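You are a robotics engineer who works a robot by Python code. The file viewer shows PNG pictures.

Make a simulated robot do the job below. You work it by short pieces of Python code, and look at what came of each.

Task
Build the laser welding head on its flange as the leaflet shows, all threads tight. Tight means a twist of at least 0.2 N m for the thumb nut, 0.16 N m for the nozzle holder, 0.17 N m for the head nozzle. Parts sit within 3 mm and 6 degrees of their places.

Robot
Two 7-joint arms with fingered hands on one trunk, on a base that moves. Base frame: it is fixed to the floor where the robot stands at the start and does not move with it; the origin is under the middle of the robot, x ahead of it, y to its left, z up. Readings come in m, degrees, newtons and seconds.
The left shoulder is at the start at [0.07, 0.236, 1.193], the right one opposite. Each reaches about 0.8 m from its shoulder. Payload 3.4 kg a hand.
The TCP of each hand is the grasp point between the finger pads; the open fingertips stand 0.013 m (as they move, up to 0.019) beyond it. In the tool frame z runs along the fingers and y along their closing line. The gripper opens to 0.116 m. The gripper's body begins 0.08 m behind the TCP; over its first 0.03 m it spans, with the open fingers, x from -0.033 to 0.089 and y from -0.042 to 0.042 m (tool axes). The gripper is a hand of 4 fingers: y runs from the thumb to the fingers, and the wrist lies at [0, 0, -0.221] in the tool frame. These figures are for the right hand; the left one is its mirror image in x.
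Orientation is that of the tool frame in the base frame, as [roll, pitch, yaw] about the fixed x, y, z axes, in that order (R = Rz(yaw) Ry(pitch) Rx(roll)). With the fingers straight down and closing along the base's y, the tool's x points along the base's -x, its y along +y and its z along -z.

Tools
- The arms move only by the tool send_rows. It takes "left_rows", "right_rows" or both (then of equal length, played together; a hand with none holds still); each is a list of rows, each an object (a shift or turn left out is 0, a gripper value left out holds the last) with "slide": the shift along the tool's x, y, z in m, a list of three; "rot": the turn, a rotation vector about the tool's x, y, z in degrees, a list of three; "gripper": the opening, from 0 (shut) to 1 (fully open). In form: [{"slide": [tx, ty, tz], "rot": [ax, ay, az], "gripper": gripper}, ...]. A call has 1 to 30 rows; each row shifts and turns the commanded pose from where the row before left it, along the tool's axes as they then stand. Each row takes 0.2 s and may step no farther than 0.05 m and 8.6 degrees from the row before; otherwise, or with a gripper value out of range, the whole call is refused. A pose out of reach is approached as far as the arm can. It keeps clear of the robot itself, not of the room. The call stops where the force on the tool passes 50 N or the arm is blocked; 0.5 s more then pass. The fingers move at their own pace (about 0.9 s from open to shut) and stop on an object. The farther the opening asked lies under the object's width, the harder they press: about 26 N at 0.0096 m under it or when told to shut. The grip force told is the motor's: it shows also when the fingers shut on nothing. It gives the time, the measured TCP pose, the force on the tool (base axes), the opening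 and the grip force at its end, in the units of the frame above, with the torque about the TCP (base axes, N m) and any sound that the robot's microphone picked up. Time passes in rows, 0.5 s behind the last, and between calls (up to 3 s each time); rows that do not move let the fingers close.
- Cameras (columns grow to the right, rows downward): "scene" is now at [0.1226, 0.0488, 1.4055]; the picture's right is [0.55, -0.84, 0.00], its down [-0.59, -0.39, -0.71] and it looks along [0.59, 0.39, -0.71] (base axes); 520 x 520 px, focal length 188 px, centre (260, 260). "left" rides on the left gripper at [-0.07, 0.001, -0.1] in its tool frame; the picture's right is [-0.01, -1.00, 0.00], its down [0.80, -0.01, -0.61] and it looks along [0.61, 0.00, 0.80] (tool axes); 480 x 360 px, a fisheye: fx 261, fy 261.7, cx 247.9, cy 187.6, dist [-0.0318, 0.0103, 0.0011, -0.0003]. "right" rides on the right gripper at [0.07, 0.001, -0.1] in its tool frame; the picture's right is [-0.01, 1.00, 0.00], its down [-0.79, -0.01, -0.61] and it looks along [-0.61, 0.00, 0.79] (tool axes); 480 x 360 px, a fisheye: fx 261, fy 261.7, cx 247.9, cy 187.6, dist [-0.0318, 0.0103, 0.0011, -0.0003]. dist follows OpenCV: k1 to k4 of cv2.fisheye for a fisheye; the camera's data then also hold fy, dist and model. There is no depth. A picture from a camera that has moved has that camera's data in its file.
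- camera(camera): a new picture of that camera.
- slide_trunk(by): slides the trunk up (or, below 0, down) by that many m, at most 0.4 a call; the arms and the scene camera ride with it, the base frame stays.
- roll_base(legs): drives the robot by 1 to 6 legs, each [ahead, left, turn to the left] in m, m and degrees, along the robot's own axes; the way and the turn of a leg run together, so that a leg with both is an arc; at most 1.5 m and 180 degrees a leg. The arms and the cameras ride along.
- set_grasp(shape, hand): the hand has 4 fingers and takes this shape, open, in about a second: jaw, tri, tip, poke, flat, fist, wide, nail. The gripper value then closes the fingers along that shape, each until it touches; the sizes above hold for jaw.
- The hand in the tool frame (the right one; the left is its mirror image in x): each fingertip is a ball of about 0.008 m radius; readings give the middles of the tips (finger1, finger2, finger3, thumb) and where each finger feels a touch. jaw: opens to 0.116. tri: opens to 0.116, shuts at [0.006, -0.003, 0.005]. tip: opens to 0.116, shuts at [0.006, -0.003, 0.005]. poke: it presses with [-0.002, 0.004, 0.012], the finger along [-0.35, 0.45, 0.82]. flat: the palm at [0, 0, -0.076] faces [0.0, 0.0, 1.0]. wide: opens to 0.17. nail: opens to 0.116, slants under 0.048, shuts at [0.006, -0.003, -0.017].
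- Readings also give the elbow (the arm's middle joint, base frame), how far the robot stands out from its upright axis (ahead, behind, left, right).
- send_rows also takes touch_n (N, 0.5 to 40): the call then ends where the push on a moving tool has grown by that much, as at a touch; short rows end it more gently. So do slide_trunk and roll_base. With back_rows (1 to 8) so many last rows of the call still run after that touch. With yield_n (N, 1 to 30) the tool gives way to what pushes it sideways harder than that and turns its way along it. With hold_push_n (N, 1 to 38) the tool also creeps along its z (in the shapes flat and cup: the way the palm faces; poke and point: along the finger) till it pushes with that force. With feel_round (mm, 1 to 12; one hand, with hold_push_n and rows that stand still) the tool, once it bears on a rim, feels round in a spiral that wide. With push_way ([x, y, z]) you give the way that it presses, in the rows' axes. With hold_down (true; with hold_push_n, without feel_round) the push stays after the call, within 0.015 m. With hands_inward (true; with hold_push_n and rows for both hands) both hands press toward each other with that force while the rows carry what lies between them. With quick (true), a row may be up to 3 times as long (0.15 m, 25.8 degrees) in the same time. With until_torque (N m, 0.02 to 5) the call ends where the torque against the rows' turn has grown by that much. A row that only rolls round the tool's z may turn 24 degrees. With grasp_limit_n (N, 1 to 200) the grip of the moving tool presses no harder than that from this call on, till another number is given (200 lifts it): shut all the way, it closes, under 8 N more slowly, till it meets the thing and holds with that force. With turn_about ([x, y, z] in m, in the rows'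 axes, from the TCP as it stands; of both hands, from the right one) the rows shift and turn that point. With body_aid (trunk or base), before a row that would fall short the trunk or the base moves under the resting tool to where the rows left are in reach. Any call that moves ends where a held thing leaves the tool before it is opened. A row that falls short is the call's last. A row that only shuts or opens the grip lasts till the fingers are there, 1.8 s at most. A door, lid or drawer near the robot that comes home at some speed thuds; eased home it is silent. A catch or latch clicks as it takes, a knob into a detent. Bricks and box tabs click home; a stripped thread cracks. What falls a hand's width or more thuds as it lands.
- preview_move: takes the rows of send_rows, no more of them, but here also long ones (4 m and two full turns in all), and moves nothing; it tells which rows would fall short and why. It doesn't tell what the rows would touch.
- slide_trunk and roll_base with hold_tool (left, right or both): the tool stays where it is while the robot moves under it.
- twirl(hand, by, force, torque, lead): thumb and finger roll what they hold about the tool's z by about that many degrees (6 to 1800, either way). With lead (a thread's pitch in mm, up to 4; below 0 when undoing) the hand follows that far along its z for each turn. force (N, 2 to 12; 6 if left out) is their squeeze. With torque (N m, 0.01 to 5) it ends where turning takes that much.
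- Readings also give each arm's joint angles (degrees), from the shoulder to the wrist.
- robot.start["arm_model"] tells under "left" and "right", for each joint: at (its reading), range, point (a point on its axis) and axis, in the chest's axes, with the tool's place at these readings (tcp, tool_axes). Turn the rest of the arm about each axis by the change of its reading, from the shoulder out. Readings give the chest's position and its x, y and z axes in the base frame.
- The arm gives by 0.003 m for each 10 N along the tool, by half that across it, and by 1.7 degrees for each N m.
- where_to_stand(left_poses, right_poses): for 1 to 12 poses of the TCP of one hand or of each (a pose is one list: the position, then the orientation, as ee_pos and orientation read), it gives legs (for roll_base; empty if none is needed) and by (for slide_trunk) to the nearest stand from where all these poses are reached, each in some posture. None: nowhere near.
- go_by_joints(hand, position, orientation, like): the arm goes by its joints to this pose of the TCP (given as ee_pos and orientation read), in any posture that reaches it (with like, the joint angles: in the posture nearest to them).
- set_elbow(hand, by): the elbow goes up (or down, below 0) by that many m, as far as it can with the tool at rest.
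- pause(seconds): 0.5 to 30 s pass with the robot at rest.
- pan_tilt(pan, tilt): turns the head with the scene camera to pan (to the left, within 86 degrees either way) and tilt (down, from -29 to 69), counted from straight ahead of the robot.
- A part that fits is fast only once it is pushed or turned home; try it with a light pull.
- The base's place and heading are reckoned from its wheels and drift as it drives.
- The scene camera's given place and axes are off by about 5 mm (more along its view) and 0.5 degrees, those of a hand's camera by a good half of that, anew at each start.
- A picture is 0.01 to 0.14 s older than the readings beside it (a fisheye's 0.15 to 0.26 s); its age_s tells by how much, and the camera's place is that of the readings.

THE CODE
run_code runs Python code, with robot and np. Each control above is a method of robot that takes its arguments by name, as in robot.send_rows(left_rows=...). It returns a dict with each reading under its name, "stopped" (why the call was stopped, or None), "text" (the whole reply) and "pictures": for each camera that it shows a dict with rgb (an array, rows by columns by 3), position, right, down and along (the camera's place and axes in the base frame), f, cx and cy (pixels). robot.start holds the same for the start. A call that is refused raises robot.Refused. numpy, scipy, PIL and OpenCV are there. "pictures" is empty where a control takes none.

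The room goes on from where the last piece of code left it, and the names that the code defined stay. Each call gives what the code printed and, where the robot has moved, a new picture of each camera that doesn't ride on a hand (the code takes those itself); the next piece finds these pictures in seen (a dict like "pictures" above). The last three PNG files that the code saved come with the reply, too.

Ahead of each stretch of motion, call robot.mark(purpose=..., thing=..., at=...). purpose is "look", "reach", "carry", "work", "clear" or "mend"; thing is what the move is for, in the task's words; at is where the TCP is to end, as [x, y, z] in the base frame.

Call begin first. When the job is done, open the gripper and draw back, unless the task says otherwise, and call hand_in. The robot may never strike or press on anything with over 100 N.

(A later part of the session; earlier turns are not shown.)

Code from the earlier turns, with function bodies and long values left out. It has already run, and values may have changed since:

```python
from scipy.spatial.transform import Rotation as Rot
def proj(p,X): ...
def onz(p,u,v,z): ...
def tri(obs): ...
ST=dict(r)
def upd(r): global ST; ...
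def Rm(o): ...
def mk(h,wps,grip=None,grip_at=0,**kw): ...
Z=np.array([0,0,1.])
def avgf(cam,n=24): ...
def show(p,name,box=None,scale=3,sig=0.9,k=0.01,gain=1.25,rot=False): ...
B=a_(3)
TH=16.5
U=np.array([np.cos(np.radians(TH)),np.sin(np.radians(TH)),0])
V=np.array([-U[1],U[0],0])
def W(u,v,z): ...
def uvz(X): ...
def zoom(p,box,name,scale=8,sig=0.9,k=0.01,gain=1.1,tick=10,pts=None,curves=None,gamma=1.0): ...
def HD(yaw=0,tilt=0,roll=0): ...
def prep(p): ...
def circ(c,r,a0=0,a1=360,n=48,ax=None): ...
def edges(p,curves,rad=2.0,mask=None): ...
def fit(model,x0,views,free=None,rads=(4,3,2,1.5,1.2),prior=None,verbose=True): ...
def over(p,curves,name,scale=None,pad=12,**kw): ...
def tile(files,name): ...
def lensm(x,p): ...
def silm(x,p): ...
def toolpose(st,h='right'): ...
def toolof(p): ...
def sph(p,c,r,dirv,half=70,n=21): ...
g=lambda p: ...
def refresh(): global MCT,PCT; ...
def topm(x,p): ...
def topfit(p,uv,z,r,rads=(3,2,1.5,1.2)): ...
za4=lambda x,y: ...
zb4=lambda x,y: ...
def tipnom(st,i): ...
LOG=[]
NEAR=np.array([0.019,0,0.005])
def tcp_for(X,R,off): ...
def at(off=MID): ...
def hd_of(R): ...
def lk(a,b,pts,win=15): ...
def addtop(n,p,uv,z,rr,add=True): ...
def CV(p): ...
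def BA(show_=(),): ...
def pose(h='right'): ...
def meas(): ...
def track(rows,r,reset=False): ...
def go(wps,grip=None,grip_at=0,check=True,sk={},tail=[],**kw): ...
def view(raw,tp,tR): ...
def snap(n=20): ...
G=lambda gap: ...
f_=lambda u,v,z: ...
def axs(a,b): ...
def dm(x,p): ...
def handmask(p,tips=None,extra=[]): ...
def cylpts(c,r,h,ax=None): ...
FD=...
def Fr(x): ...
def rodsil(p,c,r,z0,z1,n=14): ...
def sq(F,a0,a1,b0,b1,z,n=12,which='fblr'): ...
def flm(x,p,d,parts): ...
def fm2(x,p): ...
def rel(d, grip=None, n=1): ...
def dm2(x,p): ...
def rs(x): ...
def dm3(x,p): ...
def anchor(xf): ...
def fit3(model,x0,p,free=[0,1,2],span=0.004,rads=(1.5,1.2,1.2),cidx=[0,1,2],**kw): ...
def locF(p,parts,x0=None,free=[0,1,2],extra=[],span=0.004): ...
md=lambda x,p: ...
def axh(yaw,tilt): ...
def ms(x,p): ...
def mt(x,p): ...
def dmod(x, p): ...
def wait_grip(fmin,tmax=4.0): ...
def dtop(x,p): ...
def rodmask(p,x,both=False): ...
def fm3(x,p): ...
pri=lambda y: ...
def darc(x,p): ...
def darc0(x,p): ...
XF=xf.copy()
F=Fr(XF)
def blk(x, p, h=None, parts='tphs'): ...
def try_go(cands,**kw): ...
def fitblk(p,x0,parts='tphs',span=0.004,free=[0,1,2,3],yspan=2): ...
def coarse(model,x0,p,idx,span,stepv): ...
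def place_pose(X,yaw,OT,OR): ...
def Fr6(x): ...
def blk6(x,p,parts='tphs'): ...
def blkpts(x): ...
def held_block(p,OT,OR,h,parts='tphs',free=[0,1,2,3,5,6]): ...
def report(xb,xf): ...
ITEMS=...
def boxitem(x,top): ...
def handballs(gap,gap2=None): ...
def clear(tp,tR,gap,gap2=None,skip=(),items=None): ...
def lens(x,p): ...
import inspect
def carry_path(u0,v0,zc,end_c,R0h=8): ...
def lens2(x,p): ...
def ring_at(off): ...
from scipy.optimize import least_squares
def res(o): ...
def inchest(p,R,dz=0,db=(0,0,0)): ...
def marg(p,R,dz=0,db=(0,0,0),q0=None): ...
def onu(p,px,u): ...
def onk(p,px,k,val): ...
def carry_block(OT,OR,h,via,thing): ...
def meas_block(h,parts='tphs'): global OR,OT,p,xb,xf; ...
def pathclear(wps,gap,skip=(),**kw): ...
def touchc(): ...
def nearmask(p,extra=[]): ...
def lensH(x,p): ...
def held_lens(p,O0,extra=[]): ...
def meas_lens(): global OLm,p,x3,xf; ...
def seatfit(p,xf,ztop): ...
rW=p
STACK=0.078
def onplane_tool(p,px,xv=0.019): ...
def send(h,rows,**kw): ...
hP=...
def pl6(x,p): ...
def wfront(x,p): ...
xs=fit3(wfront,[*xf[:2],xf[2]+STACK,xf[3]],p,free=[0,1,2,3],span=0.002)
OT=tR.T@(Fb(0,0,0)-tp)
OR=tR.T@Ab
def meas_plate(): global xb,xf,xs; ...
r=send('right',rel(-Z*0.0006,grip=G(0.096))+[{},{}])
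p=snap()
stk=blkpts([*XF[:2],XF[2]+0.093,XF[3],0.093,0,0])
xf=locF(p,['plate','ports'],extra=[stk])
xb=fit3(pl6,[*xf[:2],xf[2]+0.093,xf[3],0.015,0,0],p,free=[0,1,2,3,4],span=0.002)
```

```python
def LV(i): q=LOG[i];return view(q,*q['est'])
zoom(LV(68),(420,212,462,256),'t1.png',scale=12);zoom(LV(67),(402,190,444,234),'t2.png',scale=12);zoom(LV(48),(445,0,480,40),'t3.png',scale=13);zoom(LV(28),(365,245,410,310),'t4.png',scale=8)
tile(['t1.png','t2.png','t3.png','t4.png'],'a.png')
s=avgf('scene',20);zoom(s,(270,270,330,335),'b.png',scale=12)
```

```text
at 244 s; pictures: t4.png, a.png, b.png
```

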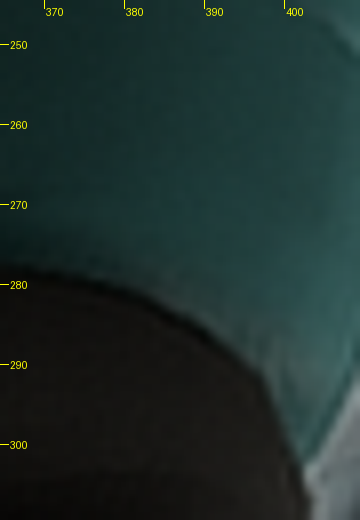

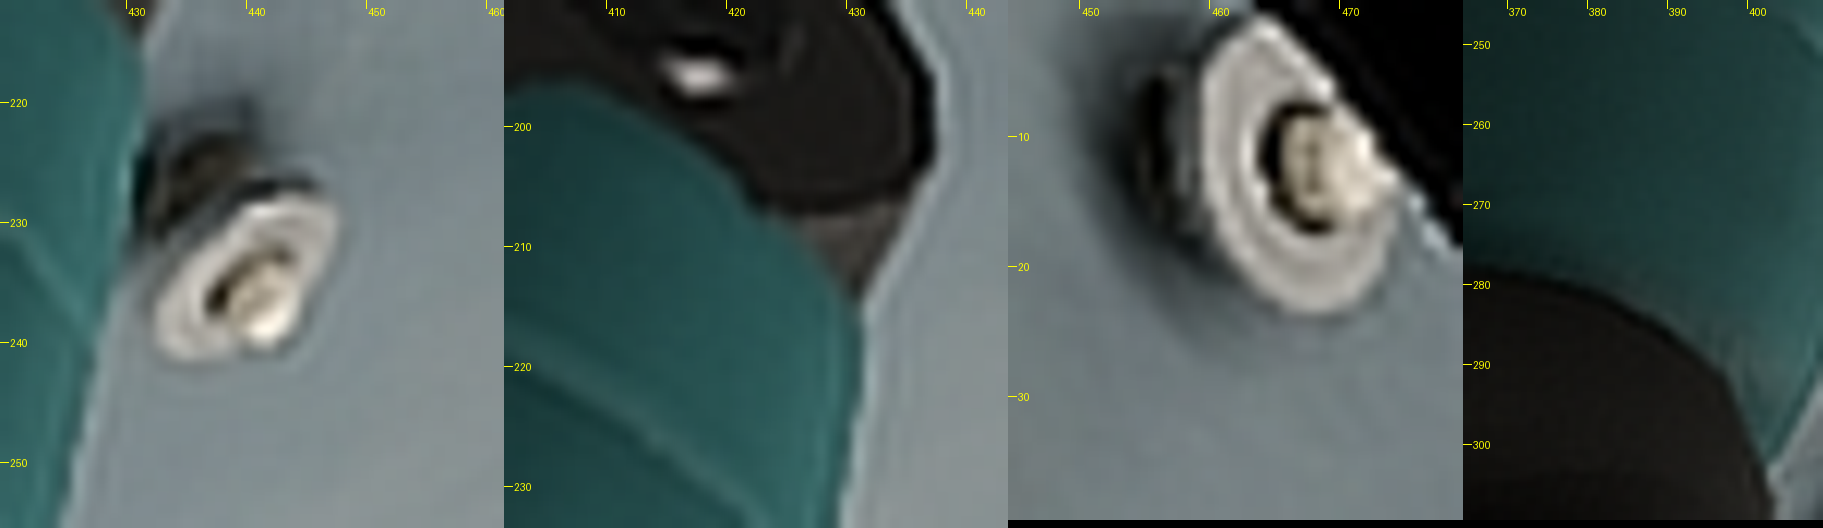

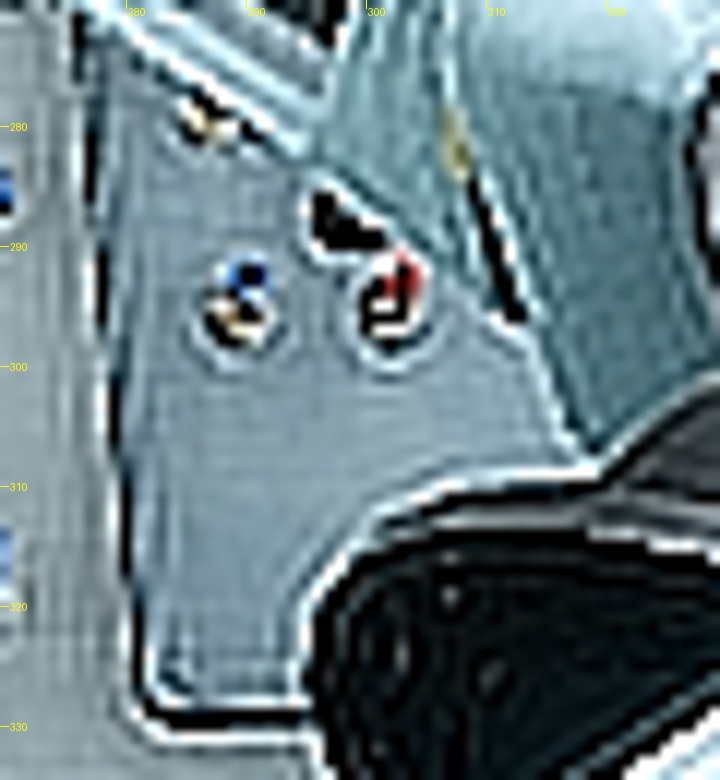

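```python
p=view(p.get('raw',p),*pose())
print('wall',[uvz(onz(p,*B(*px),0.8525)).round(4) for px in [(1056,20),(1047,200),(1036,320)]])
# boss and rod tops
def bossm(x,p):
    c=W(*x[:3]);return [circ(c-Z*0.0005,x[3],-100,100,30),circ(c,x[4],n=24),circ(c-Z*x[5],x[3],130,230,12)]
p['mask']=handmask(p)
xbo=fit(bossm,[*XF[:2],XF[2]+0.100,0.010,0.0062,0.007],[p],free=[0,1,2,3,4],rads=(3,2,1.5,1.2));print((xbo[:3]-XF[:3])*1e3,xbo[3:])
over(p,bossm(xbo,p)+[circ(F(0,s_*0.033,0.110),0.002) for s_ in (-1,1)]+[c for s_ in (-1,1) for c in rodsil(p,F(0,s_*0.033,0),0.0029,0.094,0.109)],'a.png')
zoom(s,(130,195,215,300),'b.png',scale=9)
q=LV(53);print('washB',[uvz(onz(q,360.5,127,z)).round(4) for z in (0.862,0.866,0.87)]);q=LV(48);print([uvz(onz(q,467,12.5,z)).round(4) for z in (0.862,0.866,0.87)]);q=LV(68);print('washA',[uvz(onz(q,440,234.5,z)).round(4) for z in (0.862,0.866,0.87)],uvz(onz(q,436,227,0.8553)))
```

```text
wall [array([0.5863, 0.6697, 0.8525]), array([0.6448, 0.6714, 0.8525]), array([0.6858, 0.6729, 0.8525])]
  med|res| 0.17 n 60 / 66
[27.37375388 -1.46316763 61.97793514] [0.01470874 0.00841733 0.007     ]
washB [array([0.5536, 0.0239, 0.862 ]), array([0.5551, 0.0217, 0.866 ]), array([0.5567, 0.0196, 0.87  ])]
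[array([0.5526, 0.0252, 0.862 ]), array([0.5556, 0.0223, 0.866 ]), array([0.5585, 0.0194, 0.87  ])]
washA [array([0.5528, 0.0734, 0.862 ]), array([0.55  , 0.0663, 0.866 ]), array([0.5472, 0.0593, 0.87  ])] [0.55133087 0.07056117 0.8553    ]
at 244 s; pictures: a.png, b.png
```

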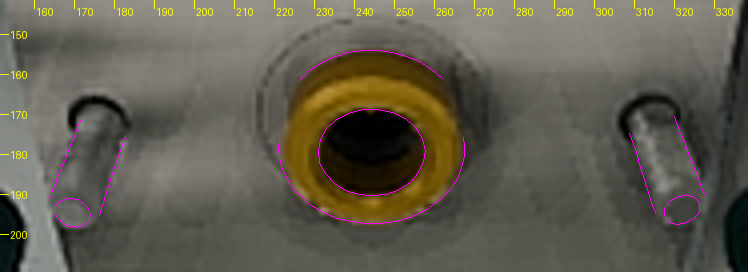

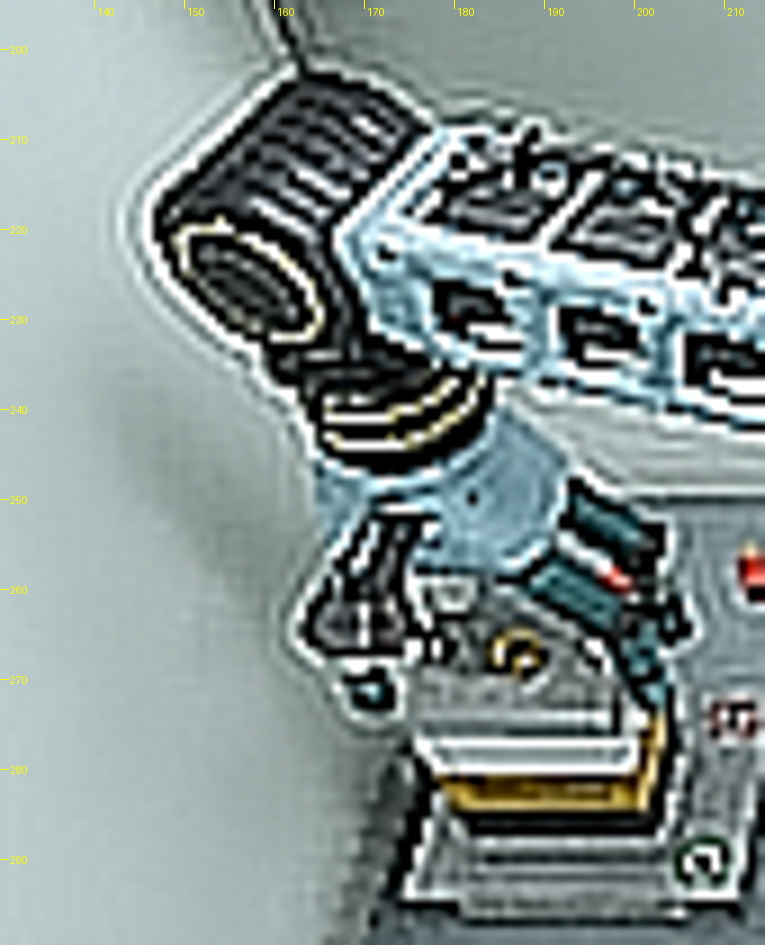

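```python
xbo=fit(bossm,[xb[0]-(xf[0]-XF[0]),xb[1]-(xf[1]-XF[1]),XF[2]+0.100,0.010,0.0062,0.007],[p],free=[2,3,4],rads=(3,2,1.5,1.2));print((xbo[:3]-XF[:3])*1e3,xbo[3:])
ITEMS['washA']=[(0.5513,0.070,0.008,0.869)];ITEMS['washB']=[(0.5553,0.0218,0.008,0.869)]
RW=HD(88,15);tg=tcp_for(W(0.5513,0.070,0.8635),RW,NEAR);tp=tg+Z*0.022
print(clear(tg,RW,0.024,0.0,skip=('washA',)),clear(tg,RW,0.024,skip=('washA',)),marg(tg,RW,q0=[34,105,-89,132,57,-43,-85]),marg(tp,RW,q0=[34,105,-89,132,57,-43,-85]))
t0,R0=pose()
wps=[(t0+Z*0.035,R0),(F(-0.02,-0.10,0.145),HD(18,3)),(W(0.60,0.27,0.99),HD(60,10)),(tp+Z*0.03+V*0.02,RW),(tp,RW)]
print(pathclear(wps,0.116,step=0.045,blend=0.025))
rows=mk('right',wps+[(tg,RW)],step=0.045,blend=0.025);o=robot.preview_move(right_rows=rows)['text'];print(len(rows),o)
for hd in (40,55,70):
    R_=HD(hd,15);print(hd,marg(tcp_for(W(0.5513,0.070,0.8635),R_,NEAR),R_,q0=[34,105,-89,132,57,-43,-85]),clear(tcp_for(W(0.5513,0.070,0.8635),R_,NEAR),R_,0.024,skip=('washA',)))
```

```text
med|res| 0.19 n 57 / 66
[ -0.6488448   -0.47849594 101.30138369] [0.0098877  0.00552923 0.007     ]
[('rimF', np.float64(12.5)), ('washB', np.float64(33.5))] [('rimF', np.float64(12.5)), ('washB', np.float64(33.5))] (24, array([  30.,  111., -110.,  120.,   23.,   -1.,  -67.])) (20, array([  23.,  115., -103.,  124.,   33.,   -0.,  -76.]))
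('rimF', np.float64(11.4))
16 every row is in reach
right fingertips at the last pose, as now bent (base frame): [[0.456, 0.211, 0.863], [0.446, 0.246, 0.873], [0.555, 0.274, 0.873], [0.565, 0.24, 0.864]]
40 (18, array([ -0., 109., -88., 126., -33., -24.,  42.])) [('washB', np.float64(10.0)), ('rimF', np.float64(19.2))]
55 (20, array([ 10., 109., -96., 124., -39., -17.,  31.])) [('rimF', np.float64(15.1)), ('washB', np.float64(17.3))]
70 (22, array([  33.,  112., -114.,  122.,  -17.,   -7.,  -11.])) [('rimF', np.float64(12.8)), ('washB', np.float64(25.1))]
at 244 s; pictures: scene
```

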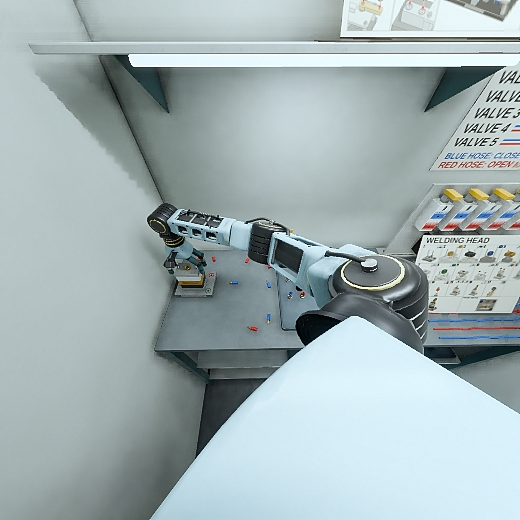

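```python
RW=HD(62,15);tg=tcp_for(W(0.5513,0.070,0.8635),RW,NEAR);tp=tg+Z*0.022
robot.mark(purpose='reach',thing='washer',at=tg.tolist())
r=upd(robot.set_grasp(shape='tip',hand='right'));print(r['right_fingertips'],r['right_force'])
wps=[(t0+Z*0.035,R0),(F(-0.02,-0.10,0.145),HD(15,3)),(W(0.60,0.27,0.99),HD(45,10)),(tp+Z*0.03+V*0.02,RW),(tp,RW)]
r=try_go([wps],grip=G(0.025),grip_at=3,step=0.045,blend=0.025)
p=snap();show(p,'a.png')
```

```text
[[0.0188, 0.066, 0.0047], [-0.0186, 0.0661, 0.0051], [-0.0187, -0.0658, 0.005], [0.0183, -0.0661, 0.0059]] [-0.3, -0.1, -0.4]
path 0 15
t=249.4 stop=None F=[-0.9, 0.5, 0.1] T=[-0.03, -0.01, -0.01] gap=0.0251 gf=0.1 J=[38.8, 117.7, -115.6, 126.1, 13.5, -8.3, -36.2] elb=[ 0.5  -0.05  1.4 ]
   n 17 tcp [0.5602 0.0846 0.8946] inn [ 1.4 -0.7 -1.1] hd [62.04 14.65  0.13] tips [[18.7, 21.0, 5.3], [-18.6, 20.1, 5.1], [-19.1, -21.4, 4.8], [18.7, -21.1, 5.2]]
   left_mean force : [-0.23, 0.01, 0.2]
   right_mean force : [-0.04, 0.0, -0.5]
at 249 s; pictures: scene, a.png
```

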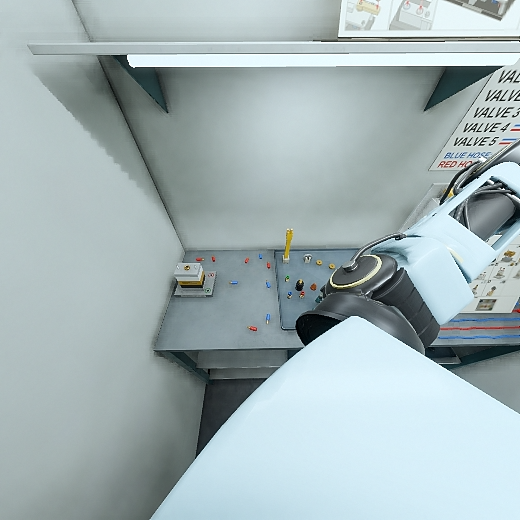

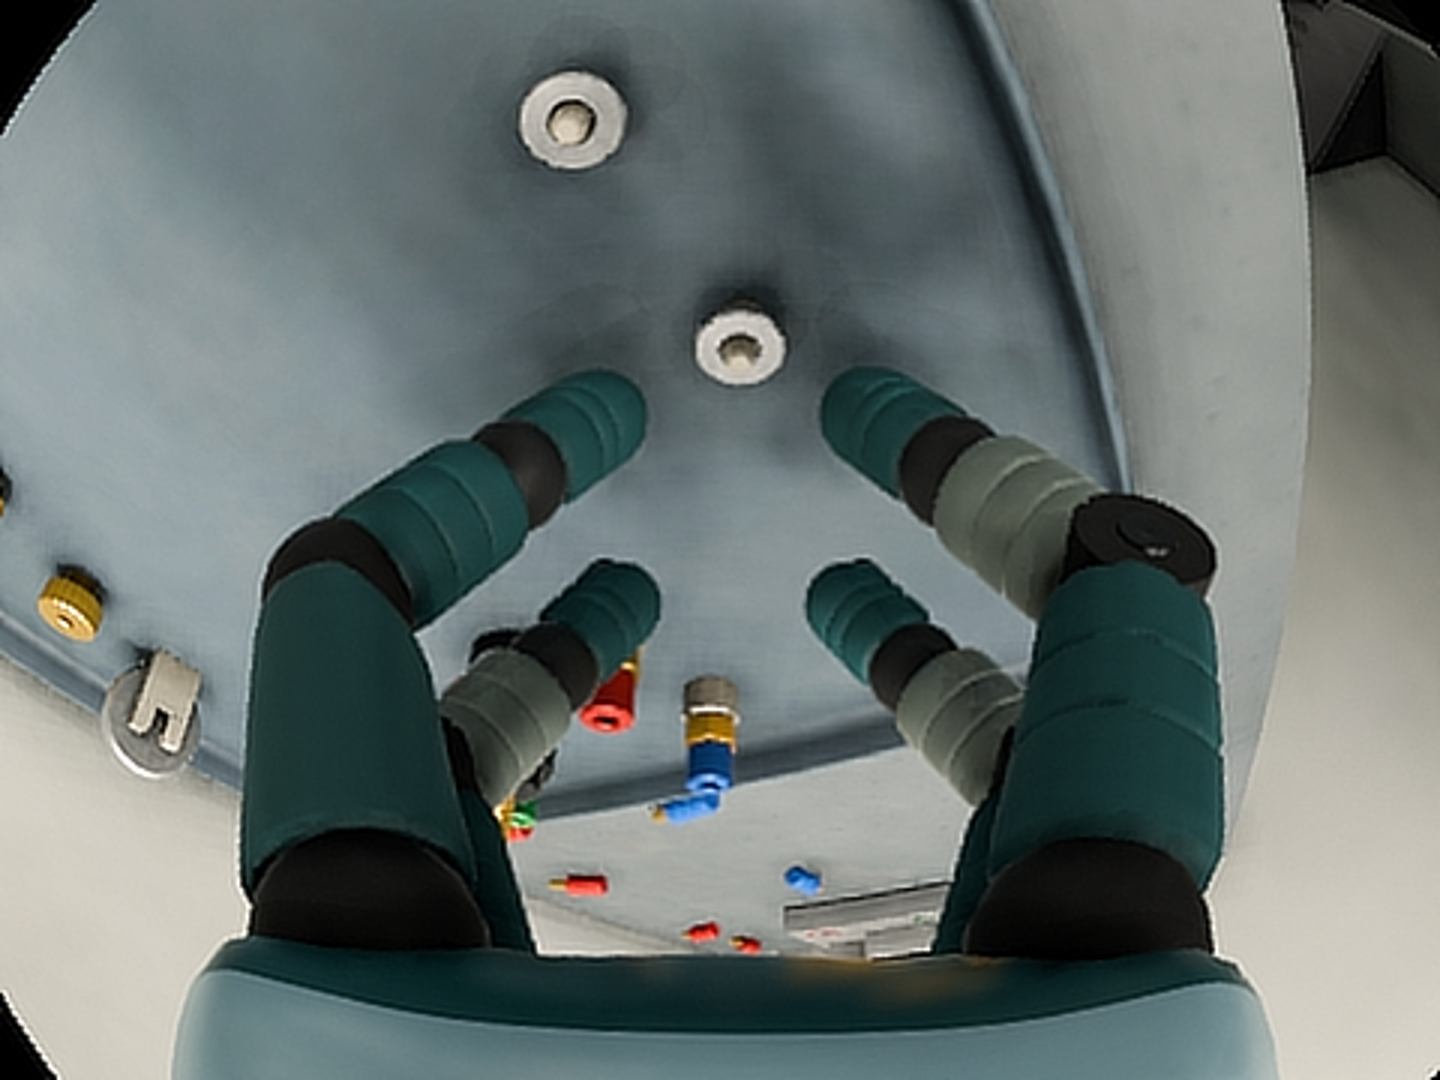

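```python
rWa=p;p['mask']=handmask(p)
def wash(x,p): 
    c=W(*x[:3]);return [circ(c,x[3],n=40)]
def washf(x,p):
    c=W(*x[:3]);d=p['position']-c;az=np.degrees(np.arctan2(d@V,d@U));return [circ(c,x[3],az+60,az+300,36)]
zoom(p,(222,88,272,138),'t1.png',scale=14);zoom(p,(166,15,216,65),'t2.png',scale=14);tile(['t1.png','t2.png'],'a.png')
q53=LV(53);q53['mask']=handmask(q53);q68=LV(68);q68['mask']=handmask(q68)
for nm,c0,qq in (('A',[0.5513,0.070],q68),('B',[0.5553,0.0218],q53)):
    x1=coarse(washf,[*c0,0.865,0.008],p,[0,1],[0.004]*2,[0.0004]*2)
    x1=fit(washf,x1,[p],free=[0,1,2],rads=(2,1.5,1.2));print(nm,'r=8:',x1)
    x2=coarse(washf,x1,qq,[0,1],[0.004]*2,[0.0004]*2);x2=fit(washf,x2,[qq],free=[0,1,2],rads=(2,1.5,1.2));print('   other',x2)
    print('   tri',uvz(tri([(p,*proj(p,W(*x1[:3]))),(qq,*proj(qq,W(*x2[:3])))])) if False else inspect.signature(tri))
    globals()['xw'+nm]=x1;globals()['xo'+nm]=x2
```

```text
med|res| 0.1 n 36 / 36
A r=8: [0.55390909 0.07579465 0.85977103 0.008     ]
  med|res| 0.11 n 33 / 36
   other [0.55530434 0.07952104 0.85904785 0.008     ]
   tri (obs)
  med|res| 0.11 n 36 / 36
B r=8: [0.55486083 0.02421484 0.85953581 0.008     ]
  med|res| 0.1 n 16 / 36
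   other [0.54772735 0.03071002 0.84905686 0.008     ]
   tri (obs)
at 249 s; pictures: t1.png, t2.png, a.png
```

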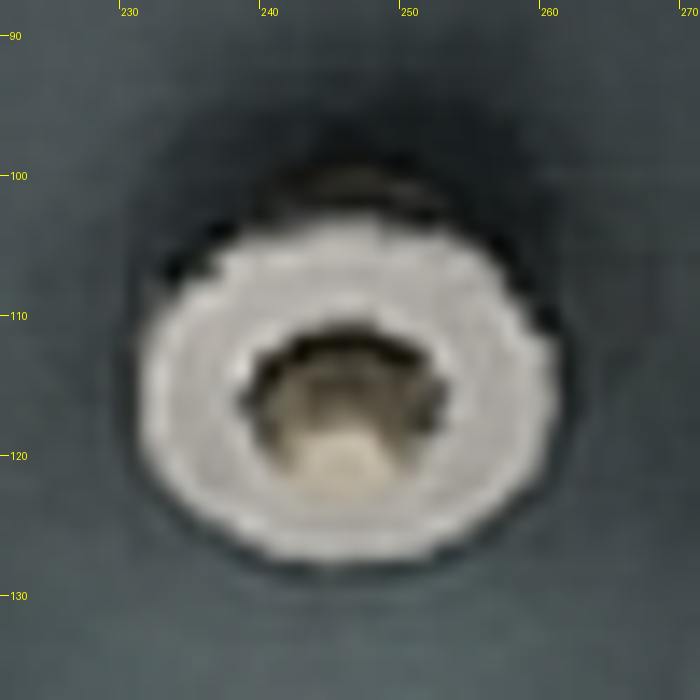

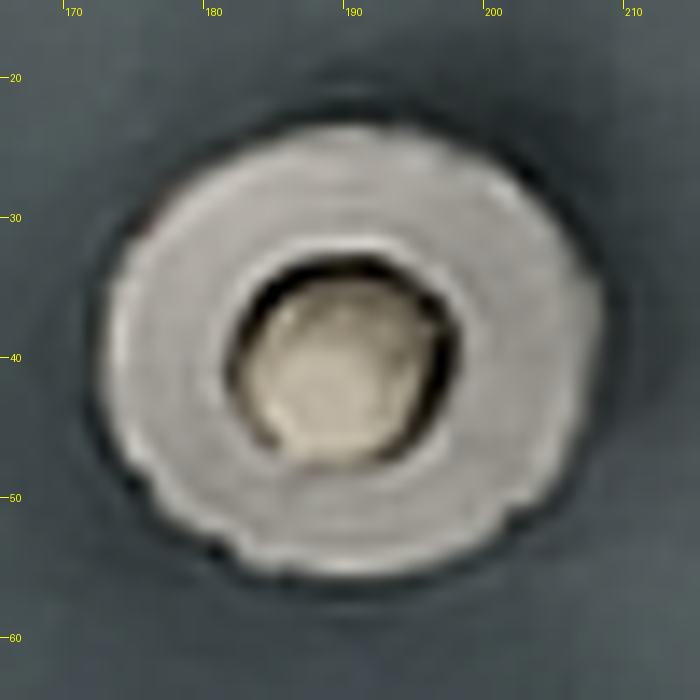

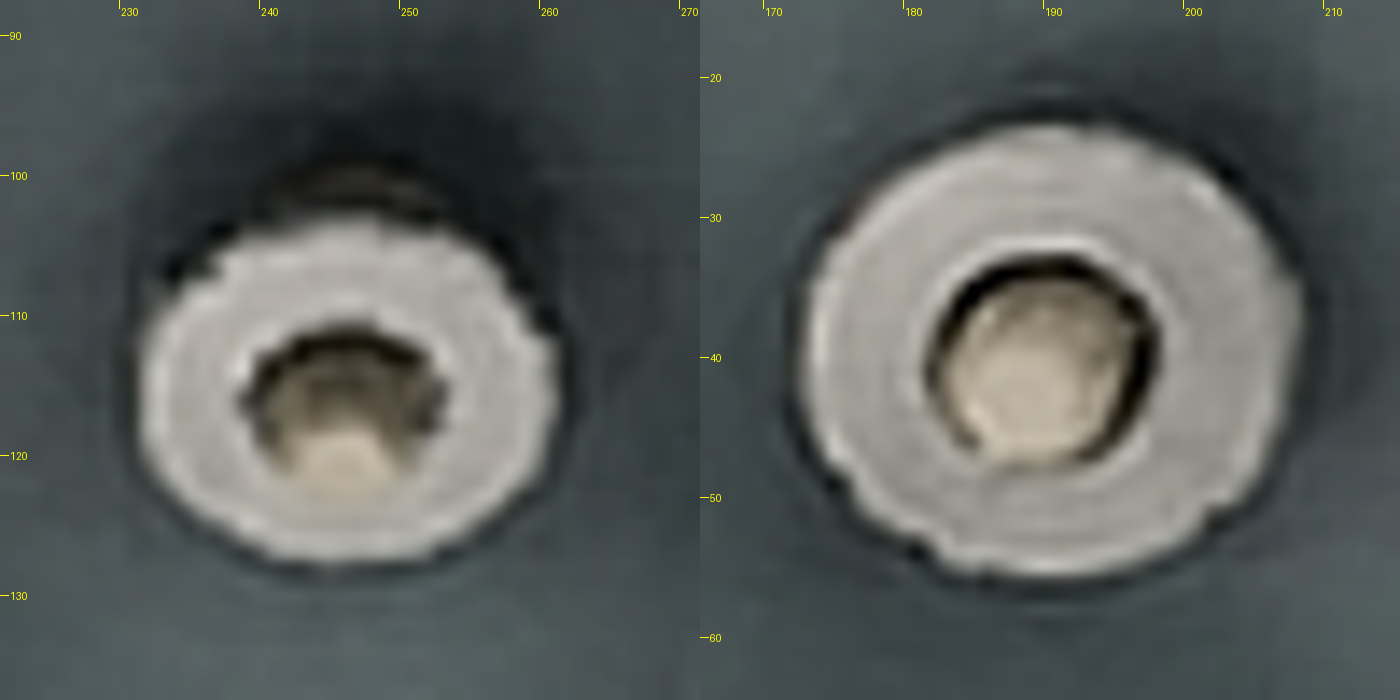

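```python
def washfit(p,c0,z,span=0.003):
    x1=coarse(washf,[*c0[:2],z,0.0076],p,[0,1],[span]*2,[0.0004]*2)
    return fit(washf,x1,[p],free=[0,1,3],rads=(2,1.5,1.2))
xA=washfit(p,[0.5525,0.0725],0.865);xB=washfit(p,[0.554,0.023],0.865);print(xA,xB)
RW=pose()[1];tg=tcp_for(W(xA[0],xA[1],0.8640),RW,NEAR)
r=go([(tg,RW)],step=0.015,tail=[{},{}],sk=dict(touch_n=2.5))
p=snap();p['mask']=nearmask(p);xA2=washfit(p,xA,0.865);print(xA2,at(NEAR),(at(NEAR)-xA2[:3])*1e3)
over(p,washf(xA2,p),'a.png',pad=40)
```

```text
med|res| 0.1 n 36 / 36
  med|res| 0.11 n 36 / 36
[0.55208377 0.07238681 0.865      0.00763425] [0.55291193 0.02312019 0.865      0.00761858]
t=250.8 stop=None F=[0.1, 1.0, 0.5] T=[0.02, -0.01, -0.01] gap=0.0251 gf=0.1 J=[45.2, 113.9, -121.8, 123.0, 10.9, -9.8, -34.3] elb=[ 0.51 -0.05  1.38]
   n 5 tcp [0.5606 0.0877 0.8741] inn [1.2 0.6 1.1] hd [62.04 14.67  0.14] tips [[18.7, 21.0, 5.3], [-18.6, 20.1, 5.1], [-19.1, -21.4, 4.8], [18.7, -21.1, 5.2]]
   left_mean force : [0.01, 0.37, 0.73]
   right_mean force : [-0.04, 0.19, -0.21]
  med|res| 0.08 n 36 / 36
[0.55159289 0.07025395 0.865      0.00744571] [0.55257018 0.07262583 0.86443794] [ 0.97729257  2.37187199 -0.56206199]
at 251 s; pictures: scene, a.png
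```

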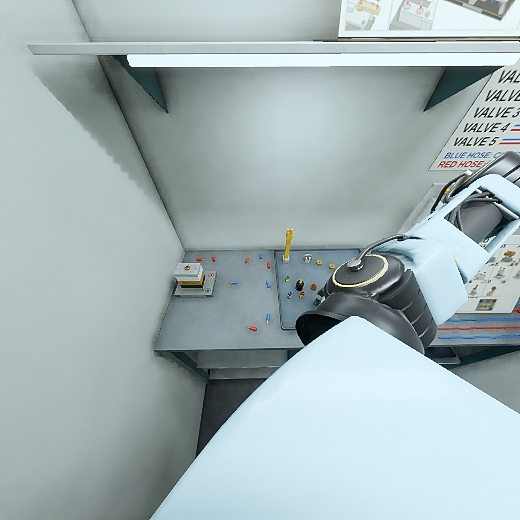

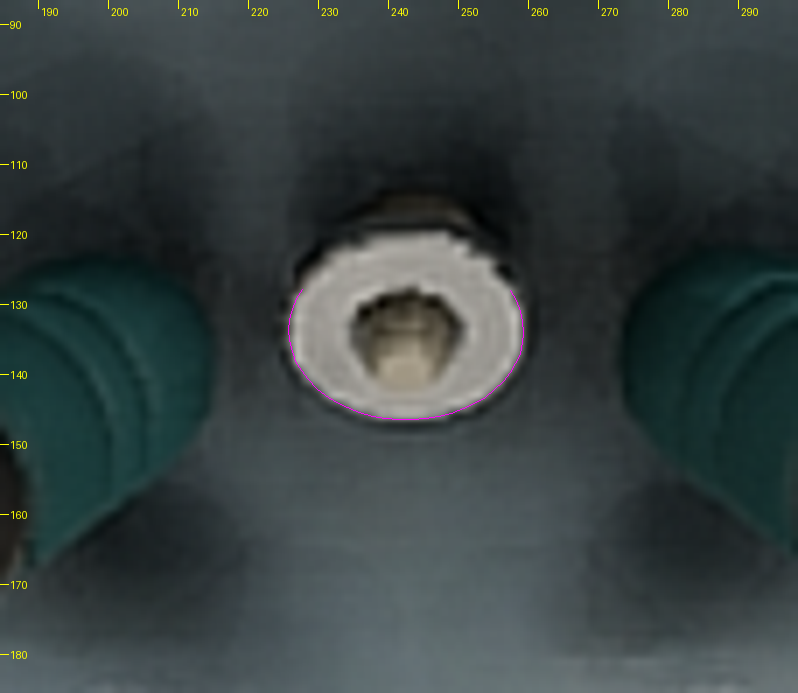

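```python
xB2=washfit(p,xB,0.865);print(xB2)
def relshift(p0,pts0,p1,pts1):
    obs=[proj(p1,W(*a[:3])) for a in pts1]
    f=lambda d:np.concatenate([proj(p1,W(*a[:3])+d)-o for a,o in zip(pts0,obs)])
    s=least_squares(f,np.zeros(3),x_scale=1e-3);return s.x,s.fun
d,res_=relshift(rWa,[xA,xB],p,[xA2,xB2]);print(uvz(d)*1e3,res_)
tips=np.array(ST['right_fingertips']);tp,tR=pose()
over(p,washf(xA2,p)+washf(xB2,p)+[circ(tp+tR@NEAR,0.0075)],'a.png',pad=20)
print(ST['right_ee_pos'],uvz(ST['right_ee_pos']),ST['right_orientation'],hd_of(Rm(ST['right_orientation'])))
```

```text
med|res| 0.18 n 36 / 36
[0.5521317  0.02132766 0.865      0.00757021]
[-0.35773732 -1.64011324 -0.7306492 ] [ 0.28416381 -0.21557029 -0.22174831  0.18075092]
[0.513, 0.2442, 0.8749] [0.56123107 0.08844391 0.8749    ] [179.9, 14.7, -101.5] (np.float64(62.000000000000014), np.float64(14.7), np.float64(0.09672677211538347))
at 251 s; pictures: a.png
```

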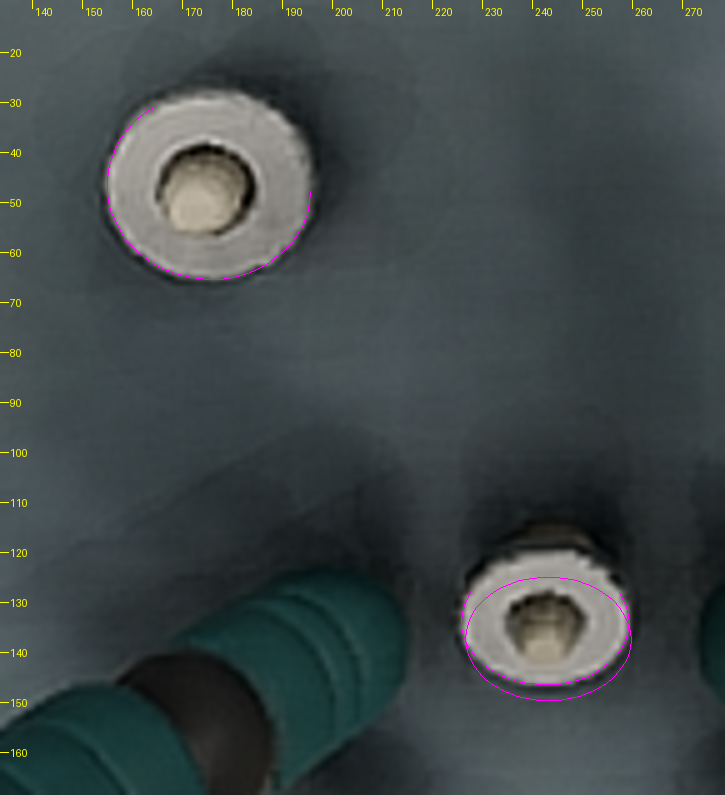

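```python
r=send('right',rel(W(-0.0007,-0.0018,-0.0013))+[{},{}],touch_n=3)
p=snap();p['mask']=nearmask(p);xA3=washfit(p,xA2,0.8643);print(xA3,(at(NEAR)-xA3[:3])*1e3)
over(p,washf(xA3,p)+[circ(p['tp']+p['tR']@NEAR+Z*0.0013,0.0075)],'a.png',pad=40)
dd=(at(NEAR)-xA3[:3])
if np.hypot(*dd[:2])<0.0013:
    r=send('right',[{'gripper':0.0},{},{}],grasp_limit_n=8)
    wait_grip(5,3)
    p=snap();zoom(p,(195,95,295,185),'b.png',scale=9)
```

```text
t=251.6 stop=None F=[-0.6, -0.1, 1.4] T=[0.01, 0.02, 0.0] gap=0.0251 gf=0.0 J=[45.6, 113.8, -122.4, 122.7, 10.6, -9.7, -34.2] elb=[ 0.51 -0.05  1.38]
   n 3 tcp [0.5599 0.0861 0.8731] inn [0.1 0.7 1.2] hd [62.04 14.69  0.14] tips [[18.7, 21.0, 5.3], [-18.6, 20.1, 5.1], [-19.1, -21.4, 4.8], [18.7, -21.1, 5.2]]
   left_mean force : [-0.27, 0.06, 0.3]
   right_mean force : [0.13, 0.34, 1.42]
   right_touch : [[0.023, 0.023, 0.0144], None, None, None]
  med|res| 0.07 n 36 / 36
[0.55211916 0.0712976  0.8643     0.00760808] [-0.22330555 -0.27659619 -0.81258033]
t=252.9 stop=None F=[-1.1, 0.6, 2.2] T=[-0.01, 0.06, -0.01] gap=0.0067 gf=8.2 J=[45.4, 113.9, -122.2, 122.9, 10.7, -9.7, -34.3] elb=[ 0.51 -0.05  1.38]
   n 3 tcp [0.5599 0.0861 0.8731] inn [-0.5  0.3  1.2] hd [62.04 14.69  0.14] tips [[19.1, 14.2, 5.0], [-18.7, 7.1, 4.8], [-19.0, -5.3, 5.2], [18.2, -15.5, 5.0]]
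   left_mean force : [0.11, 0.18, 0.13]
   right_mean force : [-0.26, 0.26, 2.38]
   right_touch : [[0.0202, 0.0132, 0.0118], None, None, [0.0168, -0.0076, 0.0063]]
  grip 8.2 gap 0.0067 t 0.0 tips [[19.1, 14.2, 5.0], [-18.7, 7.1, 4.8], [-19.0, -5.3, 5.2], [18.2, -15.5, 5.0]] touch [[0.0202, 0.0132, 0.0118], None, None, [0.0168, -0.0076, 0.0063]] F [-1.1, 0.6, 2.2]
at 253 s; pictures: scene, a.png, b.png
```

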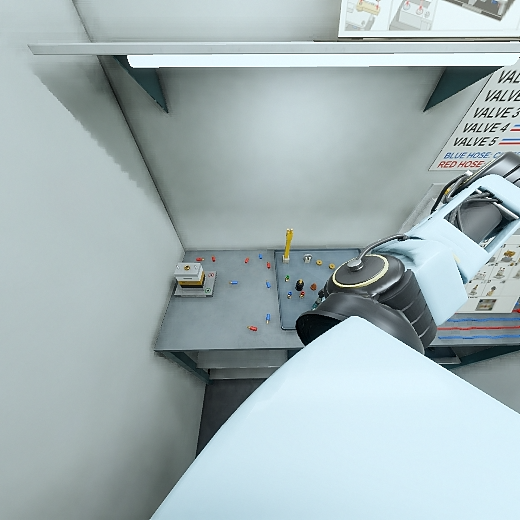

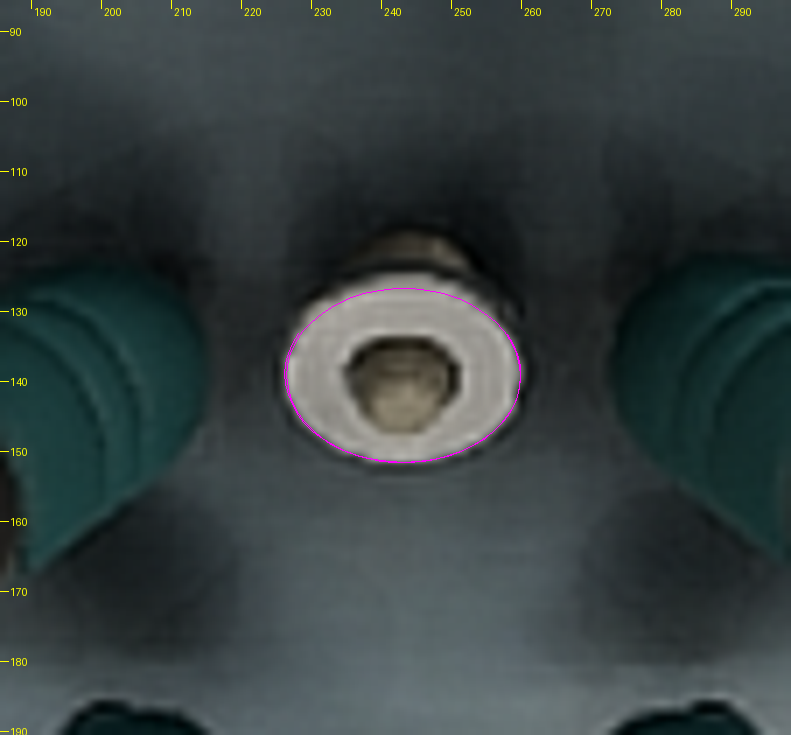

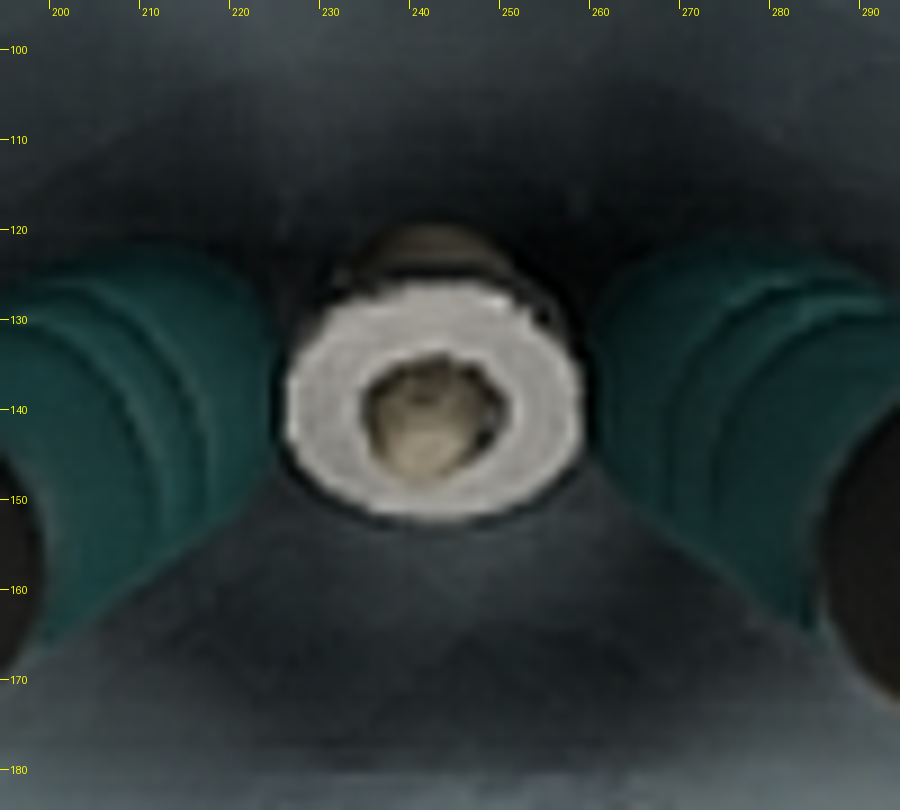

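```python
RWL=HD(89.5,14.7)
robot.mark(purpose='carry',thing='washer',at=tcp_for(F(0,0.033,0.103),RWL,NEAR).tolist())
r=send('right',rel(Z*0.004)+rel(Z*0.024,n=3)+[{}])
p=snap();zoom(p,(195,95,295,185),'b.png',scale=9)
def wash5(x,p):
    # washer top in the tool frame: x,y,z, pitch about tool y, roll about tool x (deg)
    tp,tR=p['tp'],p['tR'];A_=tR@Rot.from_euler('yx',[x[3],x[4]],degrees=True).as_matrix();c=tp+tR@np.array(x[:3])
    t=np.radians(np.linspace(0,360,41))
    o=np.array([c+A_@np.array([0.00755*np.cos(a),0.00755*np.sin(a),0]) for a in np.radians(np.linspace(-180,180,41))])
    i=np.array([c+A_@np.array([0.00365*np.cos(a),0.00365*np.sin(a),0]) for a in np.radians(np.linspace(-180,180,25))])
    return [o,i]
print(RWL.T@Z)
p['mask']=np.zeros((360,480),bool)
x0=[0.0187,-0.0005,0.0042,-14.7,0]
for sg in (-1,1):
    x0[3]=14.7*sg
    xw5=fit(wash5,coarse(wash5,x0,p,[0,1],[0.002]*2,[0.0003]*2),[p],free=[0,1,3],rads=(1.5,1.2,1.2));print(xw5)
over(p,wash5(xw5,p),'a.png',pad=20)
```

```text
t=254.3 stop=stopped in row 5 (right hand): the held thing left the tool; the commanded pose is now the measured one F=[-0.3, 0.5, -0.5] T=[0.04, -0.02, -0.02] gap=0.0 gf=4.1 J=[40.5, 116.3, -117.2, 125.5, 12.3, -9.2, -35.1] elb=[ 0.5  -0.05  1.39]
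   n 5 tcp [0.5598 0.0879 0.8886] inn [ -0.1   1.8 -12.5] hd [62.12 14.72  0.13] tips [[19.2, 5.9, 4.9], [-19.7, 6.7, 6.5], [-19.6, -5.4, 5.7], [19.5, -7.9, 4.5]]
   stopped in row 5 (right hand) : the held thing left the tool; the commanded pose is now the measured one
[-0.25375794  0.         -0.96726775]
  med|res| 0.12 n 21 / 66
[ 2.02439785e-02  4.84966959e-05  4.20000000e-03 -2.64642176e+01
  0.00000000e+00]
  med|res| 0.07 n 20 / 66
[ 2.08060338e-02 -6.54089163e-05  4.20000000e-03  1.77274967e+01
  0.00000000e+00]
at 254 s; pictures: scene, b.png, a.png
```

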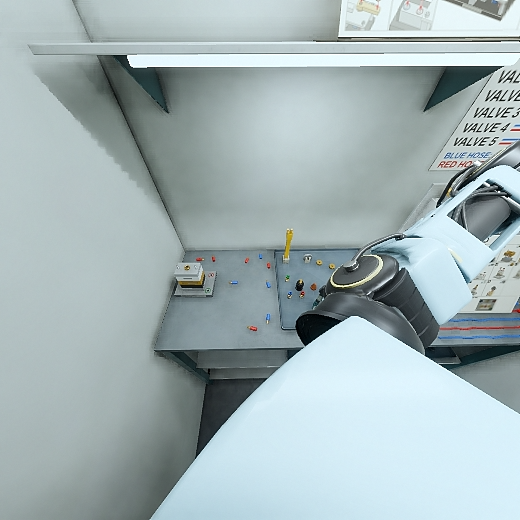

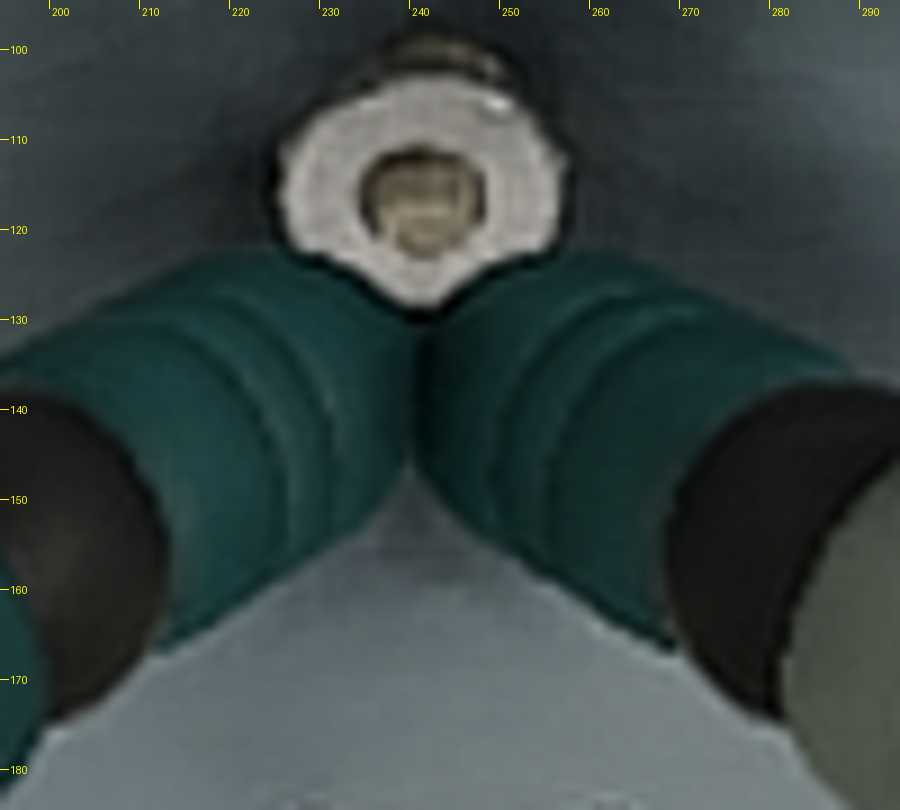

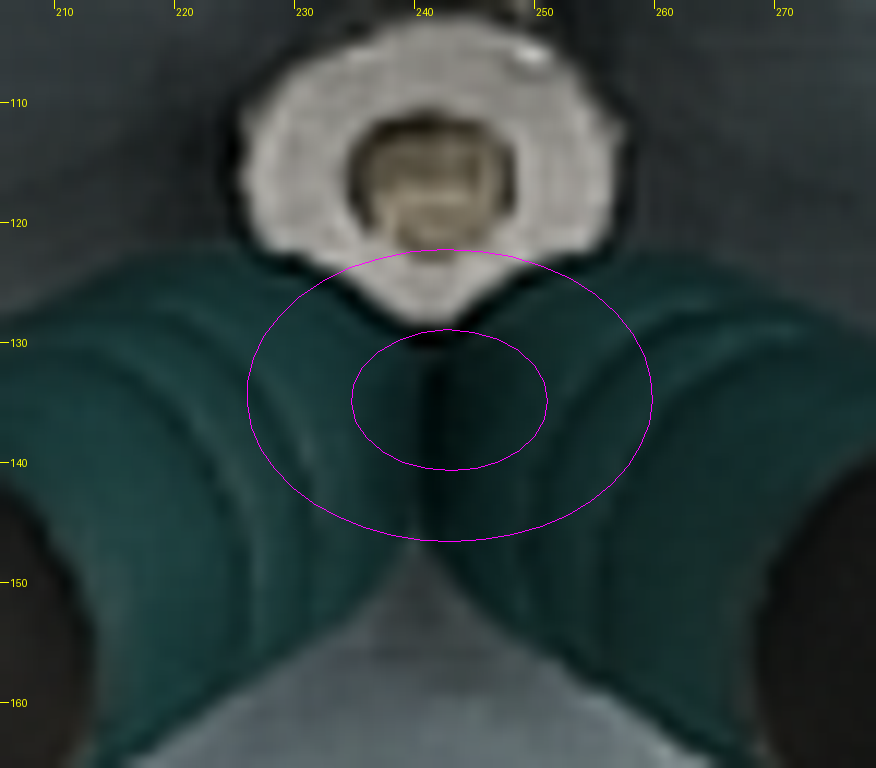

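```python
p['mask']=nearmask(p)
xB3=washfit(p,xB2,0.8643);print(xB3)
def washn(x,p):
    c=W(*x[:3]);return [circ(c,0.0076,n=40),circ(c,0.00365,n=24)]
xA4=fit(washn,coarse(washn,xA3[:3],p,[0,1],[0.003]*2,[0.0003]*2),[p],free=[0,1],rads=(1.5,1.2));print(xA4)
over(p,washn(xA4,p),'a.png',pad=20)
RW=pose()[1];tg=tcp_for(W(xA4[0],xA4[1],0.8640),RW,NEAR);print(uvz(tg-pose()[0])*1e3)
robot.mark(purpose='mend',thing='washer',at=tg.tolist())
d=tg-pose()[0]
r=send('right',rel(d*0.15,grip=G(0.024))+rel(d*0.85,n=3)+[{},{}])
p=snap();p['mask']=nearmask(p);xA5=washfit(p,xA4,0.8643);print(xA5,(at(NEAR)-xA5[:3])*1e3);print(washfit(p,xB3,0.8643))
over(p,washf(xA5,p)+[circ(p['tp']+p['tR']@NEAR+Z*0.0003,0.0075)],'b.png',pad=40)
```

```text
med|res| 0.09 n 36 / 36
[0.55241334 0.02264258 0.8643     0.00744113]
  med|res| 0.1 n 40 / 64
[0.55217349 0.0714236  0.8643    ]
[  0.34450684  -1.36133621 -14.93815195]
t=255.6 stop=None F=[0.4, -0.6, -0.5] T=[0.04, 0.03, -0.04] gap=0.0233 gf=0.1 J=[45.6, 114.1, -122.5, 122.8, 9.9, -9.5, -33.7] elb=[ 0.5  -0.05  1.38]
   n 6 tcp [0.56   0.0863 0.874 ] inn [-0.4 -0.5  0.6] hd [62.09 14.71  0.13] tips [[19.0, 20.8, 5.1], [-18.3, 20.1, 5.4], [-18.7, -19.5, 4.7], [19.0, -20.2, 4.6]]
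   left_mean force : [0.09, -0.28, 0.6]
   right_mean force : [0.32, 0.08, -0.46]
  med|res| 0.08 n 35 / 36
[0.55301614 0.07304713 0.8643     0.00767001] [-1.07000356 -1.89920917  0.02313738]
  med|res| 0.15 n 33 / 36
[0.55345663 0.0229541  0.8643     0.0076545 ]
at 256 s; pictures: scene, a.png, b.png
```

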